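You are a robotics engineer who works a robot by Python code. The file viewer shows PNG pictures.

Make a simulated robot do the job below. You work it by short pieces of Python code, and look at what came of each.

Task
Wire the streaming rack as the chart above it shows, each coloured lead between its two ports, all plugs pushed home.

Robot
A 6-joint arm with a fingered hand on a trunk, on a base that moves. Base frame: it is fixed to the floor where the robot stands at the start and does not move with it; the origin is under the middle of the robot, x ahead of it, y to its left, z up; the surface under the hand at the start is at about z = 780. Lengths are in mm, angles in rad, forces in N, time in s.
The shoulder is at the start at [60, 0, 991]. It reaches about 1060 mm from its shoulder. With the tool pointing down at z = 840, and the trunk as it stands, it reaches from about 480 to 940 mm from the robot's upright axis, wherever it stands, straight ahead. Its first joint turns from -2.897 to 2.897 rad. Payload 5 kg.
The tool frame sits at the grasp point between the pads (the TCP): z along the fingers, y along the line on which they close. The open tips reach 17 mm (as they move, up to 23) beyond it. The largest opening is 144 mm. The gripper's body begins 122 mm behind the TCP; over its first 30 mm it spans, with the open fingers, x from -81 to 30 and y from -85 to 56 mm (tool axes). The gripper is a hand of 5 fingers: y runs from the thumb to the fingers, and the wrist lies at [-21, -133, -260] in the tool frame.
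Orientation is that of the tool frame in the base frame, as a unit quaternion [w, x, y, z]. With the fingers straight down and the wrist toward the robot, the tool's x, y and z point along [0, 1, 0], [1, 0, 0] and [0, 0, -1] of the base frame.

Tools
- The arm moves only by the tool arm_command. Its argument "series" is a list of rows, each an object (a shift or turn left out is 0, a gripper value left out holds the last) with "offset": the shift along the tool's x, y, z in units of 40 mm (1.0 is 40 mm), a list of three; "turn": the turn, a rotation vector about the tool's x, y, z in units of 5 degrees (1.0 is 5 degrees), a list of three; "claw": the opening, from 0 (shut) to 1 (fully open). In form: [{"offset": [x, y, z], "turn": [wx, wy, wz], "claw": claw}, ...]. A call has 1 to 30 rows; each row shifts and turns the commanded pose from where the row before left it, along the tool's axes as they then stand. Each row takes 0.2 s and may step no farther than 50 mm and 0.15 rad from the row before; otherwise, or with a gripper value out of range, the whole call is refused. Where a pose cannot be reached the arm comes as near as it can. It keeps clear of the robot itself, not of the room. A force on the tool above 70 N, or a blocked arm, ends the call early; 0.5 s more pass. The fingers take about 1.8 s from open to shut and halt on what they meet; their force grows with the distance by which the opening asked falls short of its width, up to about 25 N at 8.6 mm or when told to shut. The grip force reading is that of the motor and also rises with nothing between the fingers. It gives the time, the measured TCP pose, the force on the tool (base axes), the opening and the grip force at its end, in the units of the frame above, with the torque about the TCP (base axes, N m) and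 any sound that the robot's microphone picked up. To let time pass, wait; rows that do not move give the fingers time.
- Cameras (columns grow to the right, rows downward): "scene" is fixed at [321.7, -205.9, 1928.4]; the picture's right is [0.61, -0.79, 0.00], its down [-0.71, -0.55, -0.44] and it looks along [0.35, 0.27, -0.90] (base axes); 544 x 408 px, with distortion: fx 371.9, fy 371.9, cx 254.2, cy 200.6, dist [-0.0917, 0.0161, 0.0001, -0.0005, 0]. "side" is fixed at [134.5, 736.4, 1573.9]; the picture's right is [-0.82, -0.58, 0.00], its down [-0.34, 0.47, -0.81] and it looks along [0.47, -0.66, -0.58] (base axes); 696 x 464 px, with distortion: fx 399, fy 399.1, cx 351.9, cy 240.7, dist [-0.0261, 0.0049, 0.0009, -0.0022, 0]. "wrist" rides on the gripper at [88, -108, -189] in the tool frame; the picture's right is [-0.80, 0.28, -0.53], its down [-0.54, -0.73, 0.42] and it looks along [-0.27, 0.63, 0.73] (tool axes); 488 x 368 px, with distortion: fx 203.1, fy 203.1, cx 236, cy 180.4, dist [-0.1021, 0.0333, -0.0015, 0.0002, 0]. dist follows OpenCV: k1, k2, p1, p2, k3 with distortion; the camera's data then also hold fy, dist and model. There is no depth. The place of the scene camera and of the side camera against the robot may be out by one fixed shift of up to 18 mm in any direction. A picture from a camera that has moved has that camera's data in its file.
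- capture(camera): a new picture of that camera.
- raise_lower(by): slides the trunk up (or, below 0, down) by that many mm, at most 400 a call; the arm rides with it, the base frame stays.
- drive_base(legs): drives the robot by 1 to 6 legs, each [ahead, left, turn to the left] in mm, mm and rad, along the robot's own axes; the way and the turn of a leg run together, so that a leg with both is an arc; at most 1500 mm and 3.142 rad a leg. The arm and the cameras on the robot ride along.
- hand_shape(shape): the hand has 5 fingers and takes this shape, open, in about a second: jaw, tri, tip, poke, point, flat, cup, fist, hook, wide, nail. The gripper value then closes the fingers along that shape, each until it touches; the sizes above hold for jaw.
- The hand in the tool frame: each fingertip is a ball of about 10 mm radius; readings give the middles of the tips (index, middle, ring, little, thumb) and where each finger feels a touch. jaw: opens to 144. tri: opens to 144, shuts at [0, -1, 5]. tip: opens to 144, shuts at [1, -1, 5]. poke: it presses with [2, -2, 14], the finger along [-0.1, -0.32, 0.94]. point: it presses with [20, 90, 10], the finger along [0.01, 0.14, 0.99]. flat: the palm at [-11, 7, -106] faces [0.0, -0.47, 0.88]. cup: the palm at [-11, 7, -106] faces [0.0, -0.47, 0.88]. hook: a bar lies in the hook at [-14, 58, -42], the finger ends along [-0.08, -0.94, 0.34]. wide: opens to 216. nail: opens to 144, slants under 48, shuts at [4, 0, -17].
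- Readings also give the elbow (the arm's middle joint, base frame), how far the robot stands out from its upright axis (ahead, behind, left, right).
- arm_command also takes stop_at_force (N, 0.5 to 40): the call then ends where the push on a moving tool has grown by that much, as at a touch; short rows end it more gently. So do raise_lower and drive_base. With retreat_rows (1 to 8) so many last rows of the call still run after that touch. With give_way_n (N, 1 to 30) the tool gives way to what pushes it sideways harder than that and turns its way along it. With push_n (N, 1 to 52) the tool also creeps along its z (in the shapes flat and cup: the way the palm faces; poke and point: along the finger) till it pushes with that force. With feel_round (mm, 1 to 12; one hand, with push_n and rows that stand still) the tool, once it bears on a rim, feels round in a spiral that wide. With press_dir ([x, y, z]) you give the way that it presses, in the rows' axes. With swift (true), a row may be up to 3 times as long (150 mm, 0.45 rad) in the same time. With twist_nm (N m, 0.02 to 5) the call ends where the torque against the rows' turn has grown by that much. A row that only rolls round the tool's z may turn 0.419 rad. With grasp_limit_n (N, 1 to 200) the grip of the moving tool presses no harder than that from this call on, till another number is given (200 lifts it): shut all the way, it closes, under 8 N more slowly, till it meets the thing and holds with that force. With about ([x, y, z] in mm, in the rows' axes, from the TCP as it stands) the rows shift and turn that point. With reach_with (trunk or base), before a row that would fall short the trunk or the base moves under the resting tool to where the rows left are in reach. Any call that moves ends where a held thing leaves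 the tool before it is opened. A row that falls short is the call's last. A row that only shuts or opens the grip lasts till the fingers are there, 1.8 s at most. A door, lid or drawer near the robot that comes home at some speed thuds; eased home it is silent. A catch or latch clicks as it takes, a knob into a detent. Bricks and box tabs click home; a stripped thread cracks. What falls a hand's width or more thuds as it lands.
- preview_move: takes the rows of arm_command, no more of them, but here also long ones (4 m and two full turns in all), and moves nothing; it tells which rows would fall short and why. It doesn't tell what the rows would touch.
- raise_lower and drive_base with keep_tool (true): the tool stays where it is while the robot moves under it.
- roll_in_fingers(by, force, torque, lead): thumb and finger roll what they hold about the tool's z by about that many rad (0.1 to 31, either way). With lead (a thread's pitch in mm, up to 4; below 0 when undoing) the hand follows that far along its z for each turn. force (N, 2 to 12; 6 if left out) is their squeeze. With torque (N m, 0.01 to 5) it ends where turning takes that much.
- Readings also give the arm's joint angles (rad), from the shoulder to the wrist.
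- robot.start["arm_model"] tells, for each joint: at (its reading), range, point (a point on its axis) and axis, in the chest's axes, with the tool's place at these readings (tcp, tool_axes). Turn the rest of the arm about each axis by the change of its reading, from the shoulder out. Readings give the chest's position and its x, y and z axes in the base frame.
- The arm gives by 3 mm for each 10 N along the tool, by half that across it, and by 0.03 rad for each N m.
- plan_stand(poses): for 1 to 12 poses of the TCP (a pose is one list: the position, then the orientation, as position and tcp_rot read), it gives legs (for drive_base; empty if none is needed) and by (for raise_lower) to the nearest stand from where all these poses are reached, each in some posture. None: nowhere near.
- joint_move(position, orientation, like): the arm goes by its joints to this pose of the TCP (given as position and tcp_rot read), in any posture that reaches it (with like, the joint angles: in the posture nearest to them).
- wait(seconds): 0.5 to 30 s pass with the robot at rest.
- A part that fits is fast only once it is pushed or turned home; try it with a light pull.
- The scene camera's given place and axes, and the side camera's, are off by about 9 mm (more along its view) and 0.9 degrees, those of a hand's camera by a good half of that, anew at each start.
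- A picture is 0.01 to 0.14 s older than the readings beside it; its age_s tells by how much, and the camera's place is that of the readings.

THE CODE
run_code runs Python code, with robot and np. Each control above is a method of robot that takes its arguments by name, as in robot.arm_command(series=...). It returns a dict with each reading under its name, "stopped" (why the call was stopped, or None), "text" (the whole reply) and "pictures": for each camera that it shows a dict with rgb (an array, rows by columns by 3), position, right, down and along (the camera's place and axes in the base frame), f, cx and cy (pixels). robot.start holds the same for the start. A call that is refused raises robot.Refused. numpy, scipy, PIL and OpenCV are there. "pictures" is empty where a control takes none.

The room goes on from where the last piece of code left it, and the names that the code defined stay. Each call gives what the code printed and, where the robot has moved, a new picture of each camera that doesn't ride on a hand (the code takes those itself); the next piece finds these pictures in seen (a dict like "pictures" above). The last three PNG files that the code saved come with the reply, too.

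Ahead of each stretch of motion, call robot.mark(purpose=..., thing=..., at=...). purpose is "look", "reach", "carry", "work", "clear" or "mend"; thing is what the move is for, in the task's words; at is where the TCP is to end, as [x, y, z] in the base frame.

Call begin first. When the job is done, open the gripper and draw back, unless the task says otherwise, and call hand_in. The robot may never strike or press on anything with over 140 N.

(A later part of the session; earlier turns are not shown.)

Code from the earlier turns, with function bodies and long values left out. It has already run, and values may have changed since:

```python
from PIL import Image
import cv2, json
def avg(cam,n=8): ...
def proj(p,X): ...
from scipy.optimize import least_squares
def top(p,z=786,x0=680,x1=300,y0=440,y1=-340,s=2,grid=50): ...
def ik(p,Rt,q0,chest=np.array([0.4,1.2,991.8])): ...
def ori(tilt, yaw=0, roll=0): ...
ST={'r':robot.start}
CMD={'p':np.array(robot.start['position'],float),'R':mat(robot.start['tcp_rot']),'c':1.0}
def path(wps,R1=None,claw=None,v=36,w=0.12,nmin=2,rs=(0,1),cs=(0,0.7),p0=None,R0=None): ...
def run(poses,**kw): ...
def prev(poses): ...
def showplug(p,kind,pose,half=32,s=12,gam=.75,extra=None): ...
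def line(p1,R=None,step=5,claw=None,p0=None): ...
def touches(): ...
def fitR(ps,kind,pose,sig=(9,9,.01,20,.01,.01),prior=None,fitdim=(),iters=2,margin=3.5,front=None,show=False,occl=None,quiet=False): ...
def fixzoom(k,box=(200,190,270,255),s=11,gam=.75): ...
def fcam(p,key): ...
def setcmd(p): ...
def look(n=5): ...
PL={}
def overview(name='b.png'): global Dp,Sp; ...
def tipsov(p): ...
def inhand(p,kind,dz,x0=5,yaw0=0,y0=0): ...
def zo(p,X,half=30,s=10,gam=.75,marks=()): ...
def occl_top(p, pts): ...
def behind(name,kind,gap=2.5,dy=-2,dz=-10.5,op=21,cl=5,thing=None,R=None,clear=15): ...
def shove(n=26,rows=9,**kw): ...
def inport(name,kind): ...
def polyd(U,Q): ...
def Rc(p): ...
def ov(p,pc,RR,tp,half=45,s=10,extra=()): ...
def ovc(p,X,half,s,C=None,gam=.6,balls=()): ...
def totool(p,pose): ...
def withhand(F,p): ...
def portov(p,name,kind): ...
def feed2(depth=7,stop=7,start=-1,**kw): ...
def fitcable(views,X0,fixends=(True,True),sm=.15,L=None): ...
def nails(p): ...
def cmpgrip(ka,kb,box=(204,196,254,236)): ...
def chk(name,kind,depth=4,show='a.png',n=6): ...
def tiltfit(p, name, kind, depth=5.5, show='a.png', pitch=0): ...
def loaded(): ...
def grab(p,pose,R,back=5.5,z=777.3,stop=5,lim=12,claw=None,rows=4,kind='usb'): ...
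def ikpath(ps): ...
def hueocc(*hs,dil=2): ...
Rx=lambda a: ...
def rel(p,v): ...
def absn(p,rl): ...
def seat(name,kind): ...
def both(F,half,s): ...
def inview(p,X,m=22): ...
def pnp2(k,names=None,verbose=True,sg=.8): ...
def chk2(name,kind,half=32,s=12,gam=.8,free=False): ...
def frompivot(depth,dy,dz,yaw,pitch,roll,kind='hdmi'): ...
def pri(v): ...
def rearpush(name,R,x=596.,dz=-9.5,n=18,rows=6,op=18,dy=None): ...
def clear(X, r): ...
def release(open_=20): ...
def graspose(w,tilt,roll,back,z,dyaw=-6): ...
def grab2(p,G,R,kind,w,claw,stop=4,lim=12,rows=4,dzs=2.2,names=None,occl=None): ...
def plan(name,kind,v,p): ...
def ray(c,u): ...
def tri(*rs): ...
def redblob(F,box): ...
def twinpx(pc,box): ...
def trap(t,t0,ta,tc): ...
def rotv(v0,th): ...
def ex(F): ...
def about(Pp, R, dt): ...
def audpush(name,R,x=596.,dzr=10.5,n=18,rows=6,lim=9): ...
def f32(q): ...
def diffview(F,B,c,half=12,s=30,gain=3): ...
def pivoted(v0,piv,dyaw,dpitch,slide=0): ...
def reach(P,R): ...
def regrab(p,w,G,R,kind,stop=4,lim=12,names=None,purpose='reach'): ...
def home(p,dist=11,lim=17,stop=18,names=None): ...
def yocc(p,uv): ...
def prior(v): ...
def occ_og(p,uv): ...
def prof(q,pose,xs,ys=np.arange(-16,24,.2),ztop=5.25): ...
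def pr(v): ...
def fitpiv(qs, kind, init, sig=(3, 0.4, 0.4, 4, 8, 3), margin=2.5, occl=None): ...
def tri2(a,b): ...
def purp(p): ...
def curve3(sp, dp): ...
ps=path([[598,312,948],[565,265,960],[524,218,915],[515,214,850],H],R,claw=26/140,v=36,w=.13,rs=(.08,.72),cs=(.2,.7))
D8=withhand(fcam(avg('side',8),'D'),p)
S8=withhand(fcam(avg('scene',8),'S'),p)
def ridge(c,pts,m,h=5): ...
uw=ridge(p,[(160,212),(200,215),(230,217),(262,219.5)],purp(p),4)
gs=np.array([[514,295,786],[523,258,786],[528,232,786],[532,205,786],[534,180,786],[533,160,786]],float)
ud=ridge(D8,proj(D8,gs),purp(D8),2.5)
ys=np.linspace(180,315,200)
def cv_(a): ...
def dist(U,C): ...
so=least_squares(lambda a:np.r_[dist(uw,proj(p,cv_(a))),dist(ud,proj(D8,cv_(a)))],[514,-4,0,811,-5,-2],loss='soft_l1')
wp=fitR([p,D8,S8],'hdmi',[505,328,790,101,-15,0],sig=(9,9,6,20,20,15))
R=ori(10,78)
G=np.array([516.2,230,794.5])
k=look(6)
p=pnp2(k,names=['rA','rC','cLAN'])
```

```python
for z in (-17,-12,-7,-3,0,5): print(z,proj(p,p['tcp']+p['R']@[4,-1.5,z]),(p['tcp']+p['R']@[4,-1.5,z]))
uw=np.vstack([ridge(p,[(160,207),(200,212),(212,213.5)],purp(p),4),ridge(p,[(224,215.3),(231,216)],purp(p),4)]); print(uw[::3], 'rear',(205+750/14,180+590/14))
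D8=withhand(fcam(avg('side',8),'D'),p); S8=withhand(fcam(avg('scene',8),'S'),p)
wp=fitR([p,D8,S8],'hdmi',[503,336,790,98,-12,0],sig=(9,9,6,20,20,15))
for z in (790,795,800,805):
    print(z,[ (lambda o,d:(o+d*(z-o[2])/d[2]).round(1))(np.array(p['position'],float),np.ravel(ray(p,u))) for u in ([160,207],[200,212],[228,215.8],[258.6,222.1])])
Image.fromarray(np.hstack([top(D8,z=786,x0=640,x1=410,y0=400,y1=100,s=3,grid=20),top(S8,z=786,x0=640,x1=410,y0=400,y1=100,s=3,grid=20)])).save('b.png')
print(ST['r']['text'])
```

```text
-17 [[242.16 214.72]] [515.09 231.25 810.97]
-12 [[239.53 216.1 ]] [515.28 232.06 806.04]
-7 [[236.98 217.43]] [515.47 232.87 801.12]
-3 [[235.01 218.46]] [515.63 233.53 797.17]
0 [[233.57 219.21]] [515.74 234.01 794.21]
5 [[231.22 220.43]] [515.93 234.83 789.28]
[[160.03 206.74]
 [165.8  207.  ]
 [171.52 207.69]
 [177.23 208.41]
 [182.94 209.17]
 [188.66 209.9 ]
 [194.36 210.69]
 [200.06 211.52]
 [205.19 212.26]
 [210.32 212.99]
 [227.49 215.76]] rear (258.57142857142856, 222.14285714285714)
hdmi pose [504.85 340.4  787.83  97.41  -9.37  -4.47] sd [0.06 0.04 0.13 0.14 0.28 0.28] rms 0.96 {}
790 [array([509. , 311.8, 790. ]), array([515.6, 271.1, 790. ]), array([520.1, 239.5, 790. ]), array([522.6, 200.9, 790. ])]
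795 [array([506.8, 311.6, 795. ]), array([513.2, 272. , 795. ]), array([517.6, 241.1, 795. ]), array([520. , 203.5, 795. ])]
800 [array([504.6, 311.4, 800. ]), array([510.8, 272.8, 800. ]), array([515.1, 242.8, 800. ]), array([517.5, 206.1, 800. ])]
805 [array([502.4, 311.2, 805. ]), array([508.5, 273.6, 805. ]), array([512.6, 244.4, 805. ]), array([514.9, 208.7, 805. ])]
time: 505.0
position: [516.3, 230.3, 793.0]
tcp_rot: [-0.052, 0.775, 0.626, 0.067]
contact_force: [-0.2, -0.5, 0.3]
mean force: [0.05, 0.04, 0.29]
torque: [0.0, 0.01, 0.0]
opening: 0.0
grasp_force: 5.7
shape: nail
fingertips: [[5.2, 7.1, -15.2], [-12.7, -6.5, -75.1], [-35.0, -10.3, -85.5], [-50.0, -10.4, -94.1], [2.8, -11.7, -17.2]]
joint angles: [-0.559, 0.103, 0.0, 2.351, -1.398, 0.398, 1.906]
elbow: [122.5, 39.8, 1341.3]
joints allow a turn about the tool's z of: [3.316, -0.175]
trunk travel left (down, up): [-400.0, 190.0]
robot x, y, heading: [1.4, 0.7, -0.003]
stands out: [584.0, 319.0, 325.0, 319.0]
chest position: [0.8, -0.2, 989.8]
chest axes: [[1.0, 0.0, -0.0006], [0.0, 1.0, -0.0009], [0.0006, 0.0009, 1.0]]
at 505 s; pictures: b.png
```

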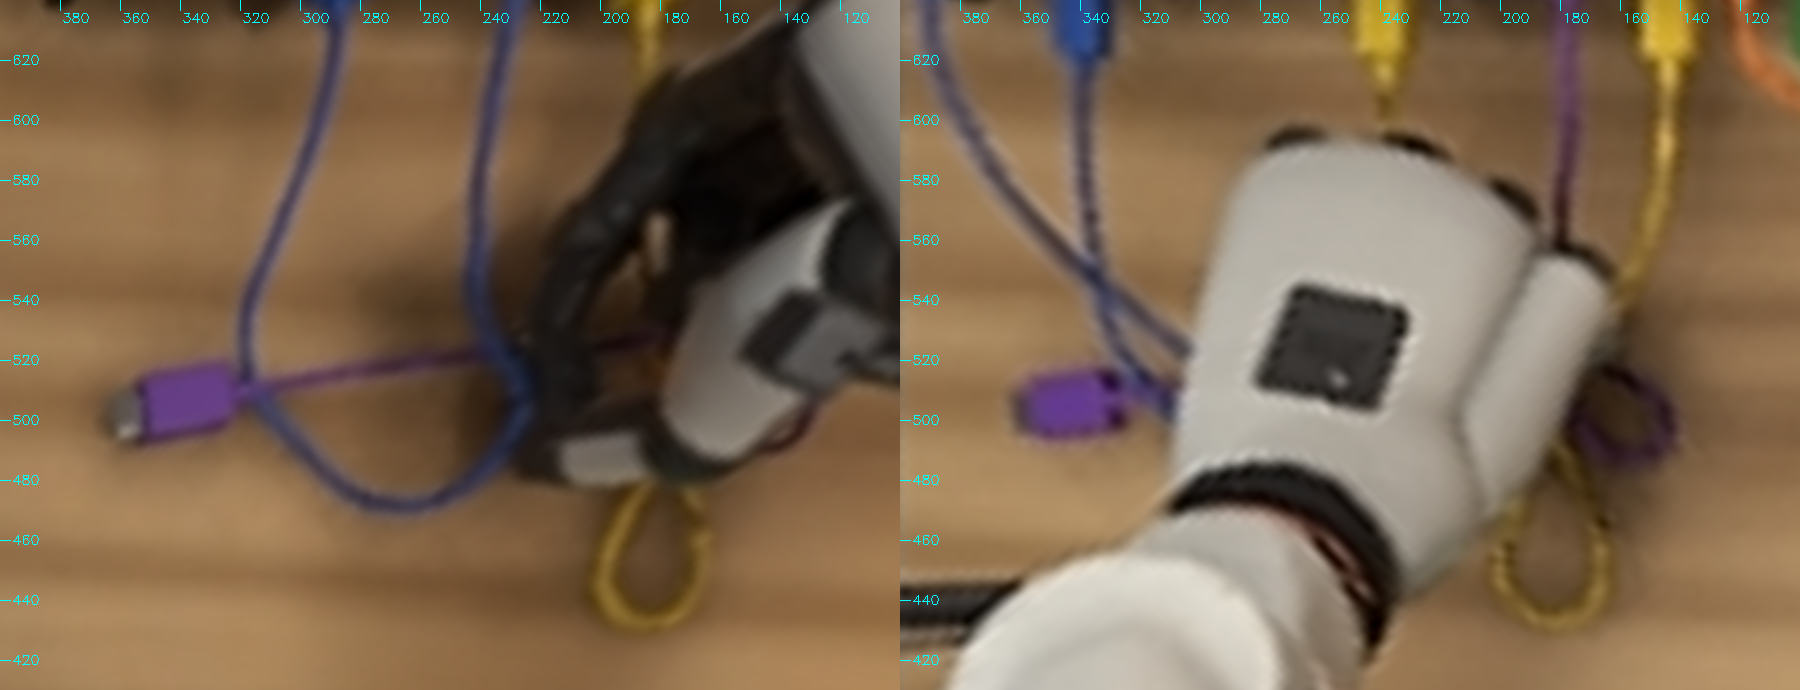

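```python
setcmd(p); robot.mark(purpose='carry',thing=PL['thing'],at=[505.,140.,812.])
r=run(path([[517,222,803],[517,203,812]],ori(10,76),v=9),grasp_limit_n=12); touches()
k=look(6); p=pnp2(k,names=['rA','rC','cLAN'])
D8=withhand(fcam(avg('side',8),'D'),p); S8=withhand(fcam(avg('scene',8),'S'),p)
Image.fromarray(np.hstack([top(D8,z=786,x0=640,x1=410,y0=400,y1=100,s=3,grid=20),top(S8,z=786,x0=640,x1=410,y0=400,y1=100,s=3,grid=20)])).save('b.png')
Image.fromarray(np.array(Image.fromarray(p['rgb']).resize((1464,1104),Image.LANCZOS))).save('c.png')
Image.fromarray(fixzoom(k,(205,180,275,245),14,.6)).save('a.png')
```

```text
t 506.6 p [517.4, 202.8, 811.1] F [-0.7, -0.1, 0.4] T [0.01, -0.03, -0.02] open 0.0 grip 11.9 stop None
  > joints allow a turn about the tool's z of: [3.316, -0.175]
   meas-cmd [ 0.4 -0.2 -0.9] deg [-0.02  0.07  0.23] tips [5.4, 6.1, -15.3] [2.8, -11.7, -17.2]
pnp2 185 ['rA', 'rC', 'cLAN'] 11 d [0.93 0.94 0.4 ] sd [0.21 0.16 0.15] res [ 0.   1.2 -0.4 -2.1  0.2  0.4 -0.1 -0.2 -0.   0.1  0.7  0.4  0.6 -0.1 -0.2  0.  -0.1 -0.2 -1.2 -0.1  0.6 -0.1  0.4  0.2 -0.7 -0.2 -0.4 -0.5] true tcp [516.91 202.2  810.88] cmd [517. 203. 812.]
at 507 s; pictures: scene, side, b.png, c.png, a.png
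```

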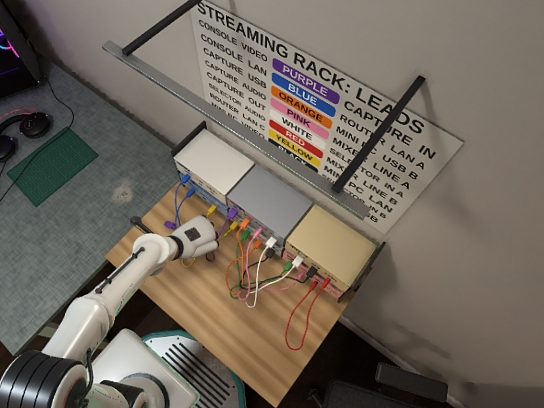

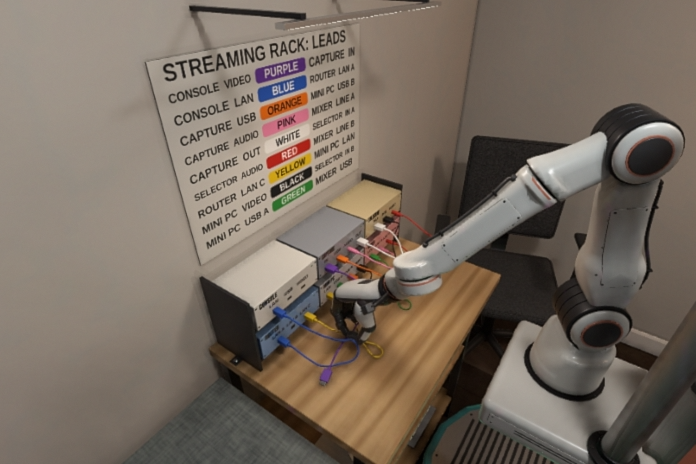

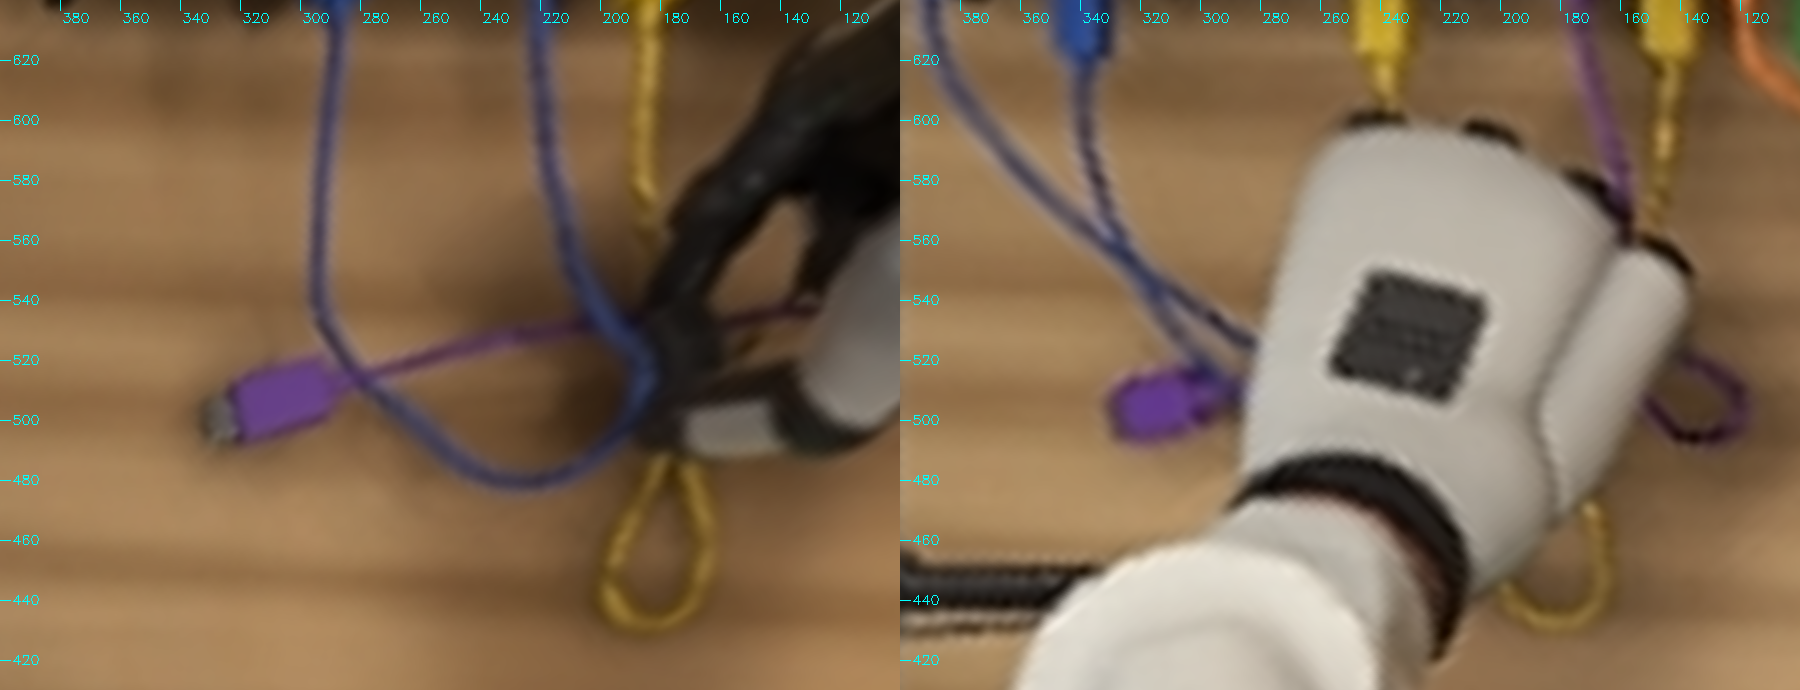

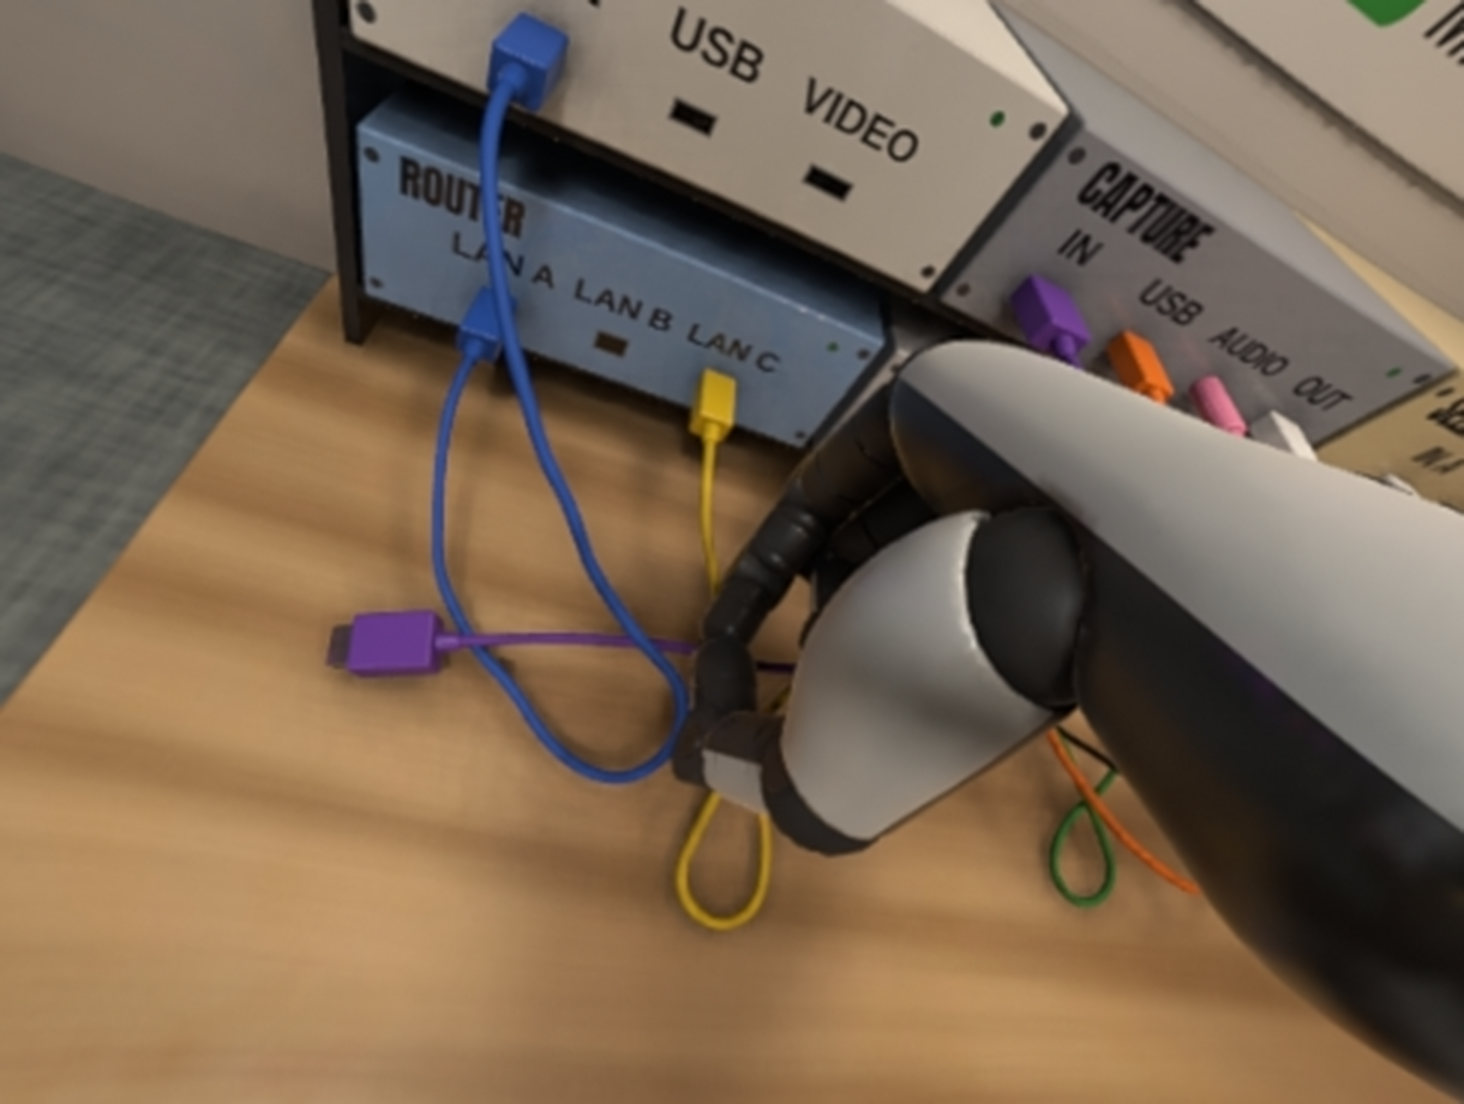

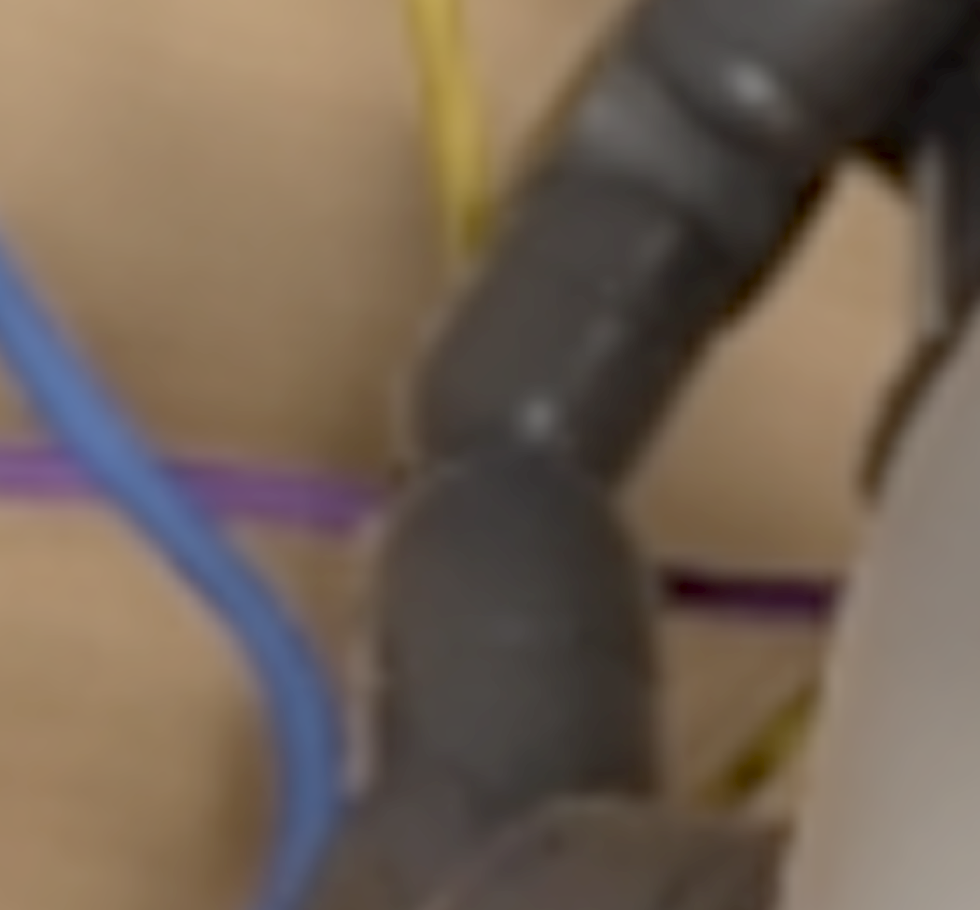

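```python
setcmd(p); CMD['p'][2]=812; robot.mark(purpose='carry',thing=PL['thing'],at=[506.,145.,811.])
ps=path([[514,172,812],[506,145,811]],ori(10,70),v=13); ikpath(ps)
r=run(ps); touches()
k=look(6); p=pnp2(k,names=['rA','rC','cLAN'])
D8=withhand(fcam(avg('side',8),'D'),p); S8=withhand(fcam(avg('scene',8),'S'),p)
Image.fromarray(np.hstack([top(D8,z=786,x0=640,x1=410,y0=360,y1=20,s=2.6,grid=20),top(S8,z=786,x0=640,x1=410,y0=360,y1=20,s=2.6,grid=20)])).save('b.png')
Image.fromarray(np.array(Image.fromarray(p['rgb']).resize((1464,1104),Image.LANCZOS))).save('c.png')
```

```text
max err 2.8831045204558145e-12
t 508.2 p [506.3, 145.3, 810.7] F [-0.1, 0.3, 1.0] T [-0.04, 0.06, 0.0] open 0.0 grip 11.6 stop None
  > joints allow a turn about the tool's z of: [3.316, -0.175]
   meas-cmd [ 0.3  0.3 -0.3] deg [ 0.04 -0.06  0.06] tips [5.4, 6.1, -15.3] [2.8, -11.7, -17.2]
pnp2 186 ['rA', 'rC'] 10 d [0.95 0.75 0.52] sd [0.24 0.2  0.17] res [ 1.9  2.4  0.4 -0.8  0.3  0.6  0.7  0.3 -0.3 -0.  -0.4 -0.1 -0.9 -0.2  0.8 -0.1 -0.8 -0.5 -1.  -0.4  0.  -0.   0.2 -0.1] true tcp [506.42 145.28 811.63] cmd [506. 145. 811.]
at 508 s; pictures: scene, side, b.png, c.png
```

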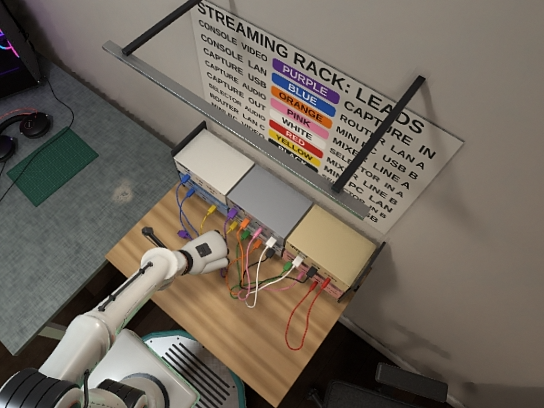

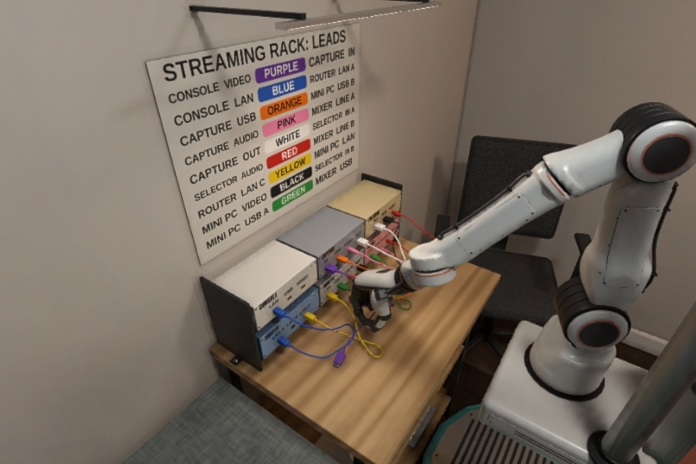

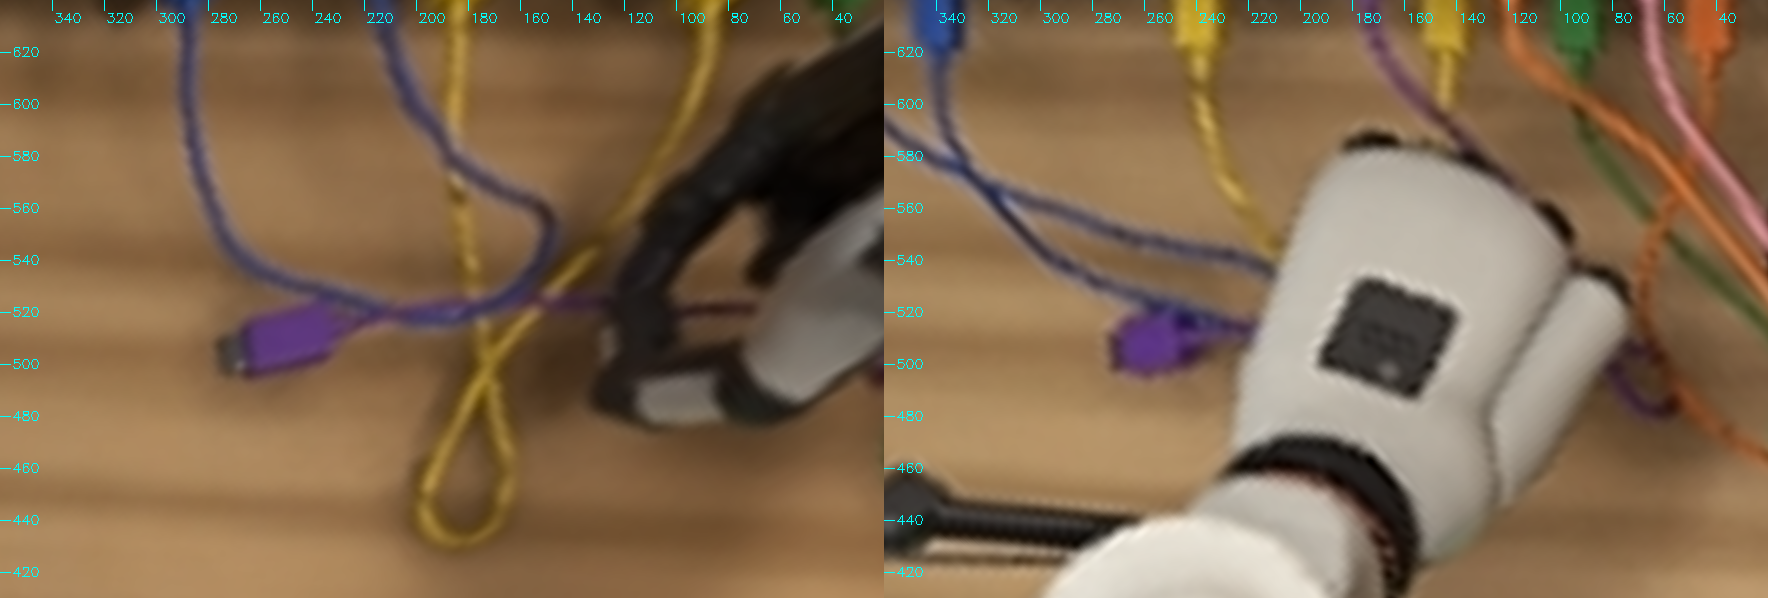

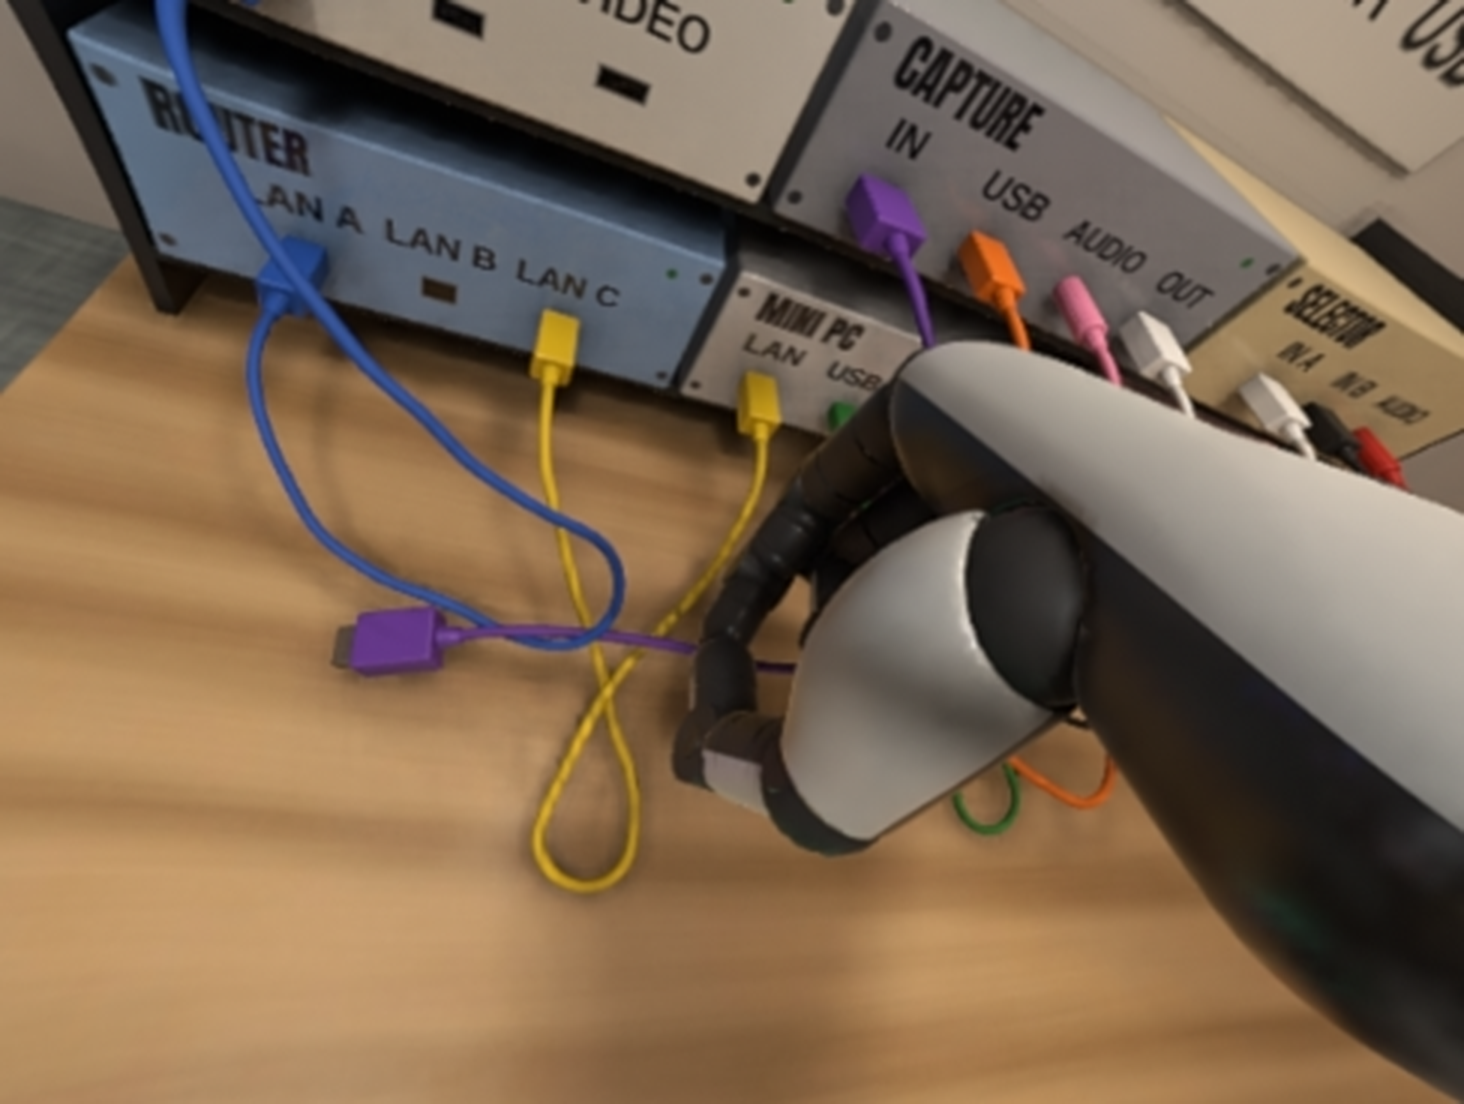

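```python
setcmd(p); E=np.array([432,135,915.])
ps=path([[490,138,835],[455,133,880],E],ori(10,56),v=16); ikpath(ps); prev(ps)
q,e=ik(E,ori(10,56),np.array(ST['r']['joint angles'])); print(q)
if e<.5:
    robot.mark(purpose='carry',thing=PL['thing'],at=[float(x) for x in E])
    r=run(ps); touches()
    k=look(6); p=pnp2(k,names=['rA','rC','cLAN'])
    D8=withhand(fcam(avg('side',8),'D'),p); S8=withhand(fcam(avg('scene',8),'S'),p)
    Image.fromarray(np.hstack([top(D8,z=786,x0=640,x1=360,y0=360,y1=20,s=2.6,grid=20),top(S8,z=786,x0=640,x1=360,y0=360,y1=20,s=2.6,grid=20)])).save('b.png')
    Image.fromarray(np.array(Image.fromarray(p['rgb']).resize((1464,1104),Image.LANCZOS))).save('c.png')
```

```text
max err 2.405403179997029e-12
every row is in reach
fingertips at the last pose, as now bent (base frame): [[438.0, 134.0, 930.0], [414.0, 116.0, 994.0], [397.0, 96.0, 999.0], [386.0, 83.0, 1003.0], [422.0, 142.0, 931.0]]
[-0.6  -0.41  0.    2.49 -1.03  0.95  1.48]
t 511.3 p [430.6, 136.5, 913.4] F [0.1, 0.2, -0.8] T [0.0, -0.01, 0.03] open 0.0 grip 12.5 stop None
  > joints allow a turn about the tool's z of: [2.967, -0.175]
   meas-cmd [-1.4  1.5 -1.6] deg [-0.24  0.01 -0.26] tips [5.4, 6.1, -15.3] [2.8, -11.7, -17.2]
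pnp2 187 ['rA', 'rC', 'cLAN'] 10 d [-1.14  0.91 -0.14] sd [0.32 0.23 0.28] res [-0.6  0.6 -1.  -1.   0.8 -0.2  0.  -0.4  0.2 -0.   0.7  0.3 -0.5 -0.1 -0.3  0.1 -0.   0.5 -0.  -0.3  0.5  0.1 -0.9  0.2  0.1  0.6] true tcp [430.66 136.02 913.56] cmd [432. 135. 915.]
at 513 s; pictures: scene, side, b.png, c.png
```

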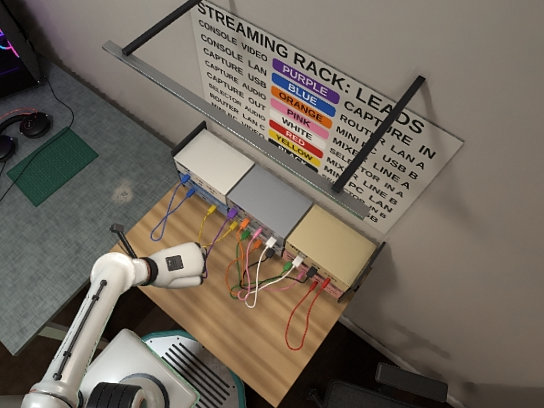

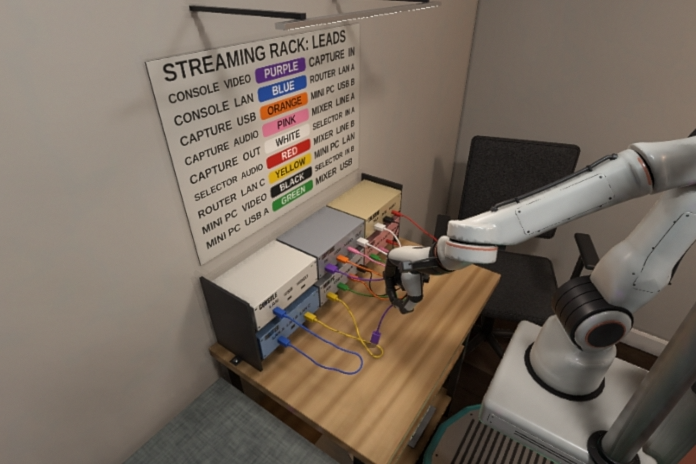

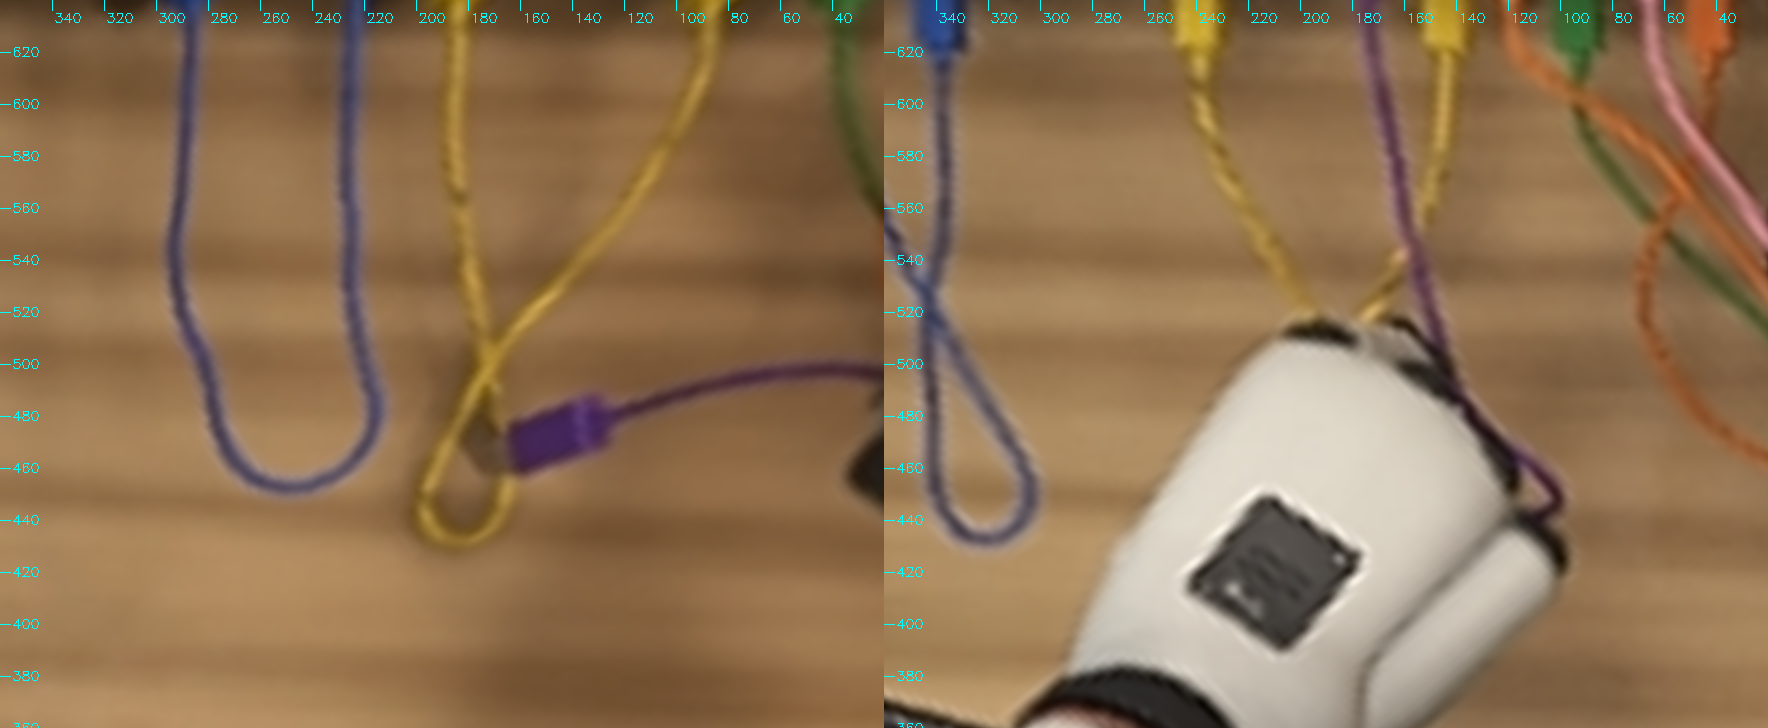

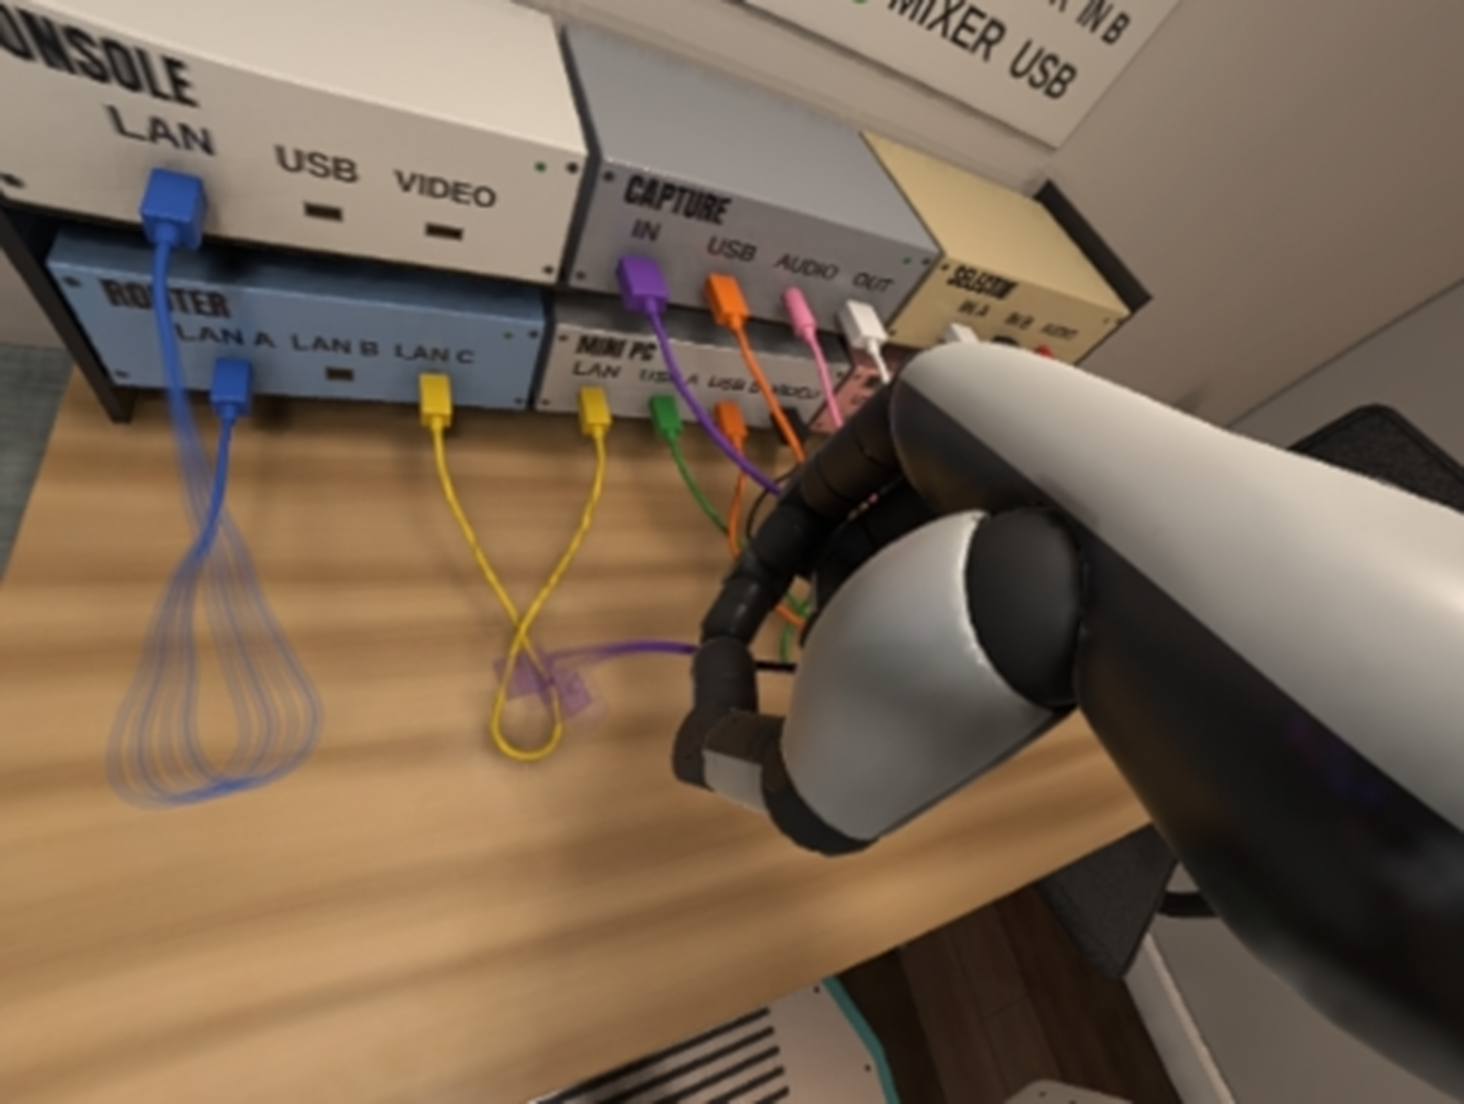

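```python
import time
for i in range(3): time.sleep(1.0); robot.capture(camera='side')
k=look(4); p=pnp2(k,names=['rA','rC','cLAN'])
D8=withhand(fcam(avg('side',4),'D'),p); S8=withhand(fcam(avg('scene',4),'S'),p)
Image.fromarray(np.hstack([top(D8,z=786,x0=640,x1=360,y0=360,y1=20,s=2.6,grid=20),top(S8,z=786,x0=640,x1=360,y0=360,y1=20,s=2.6,grid=20)])).save('b.png')
Image.fromarray(np.array(Image.fromarray(p['rgb']).resize((1464,1104),Image.LANCZOS))).save('c.png')
```

```text
pnp2 188 ['rA', 'rC', 'cLAN'] 11 d [-1.14  0.9  -0.08] sd [0.38 0.25 0.33] res [-0.5  0.6 -0.9 -1.   1.3 -0.   0.2 -0.3  0.4  0.   0.1  0.6  0.7  0.4 -0.6  0.1 -0.3  0.3  0.2 -0.3  0.6  0.  -0.5  0.2 -1.1 -0.3 -0.  -0.1] true tcp [430.51 135.97 913.67] cmd [432. 135. 915.]
at 513 s; pictures: b.png, c.png
```

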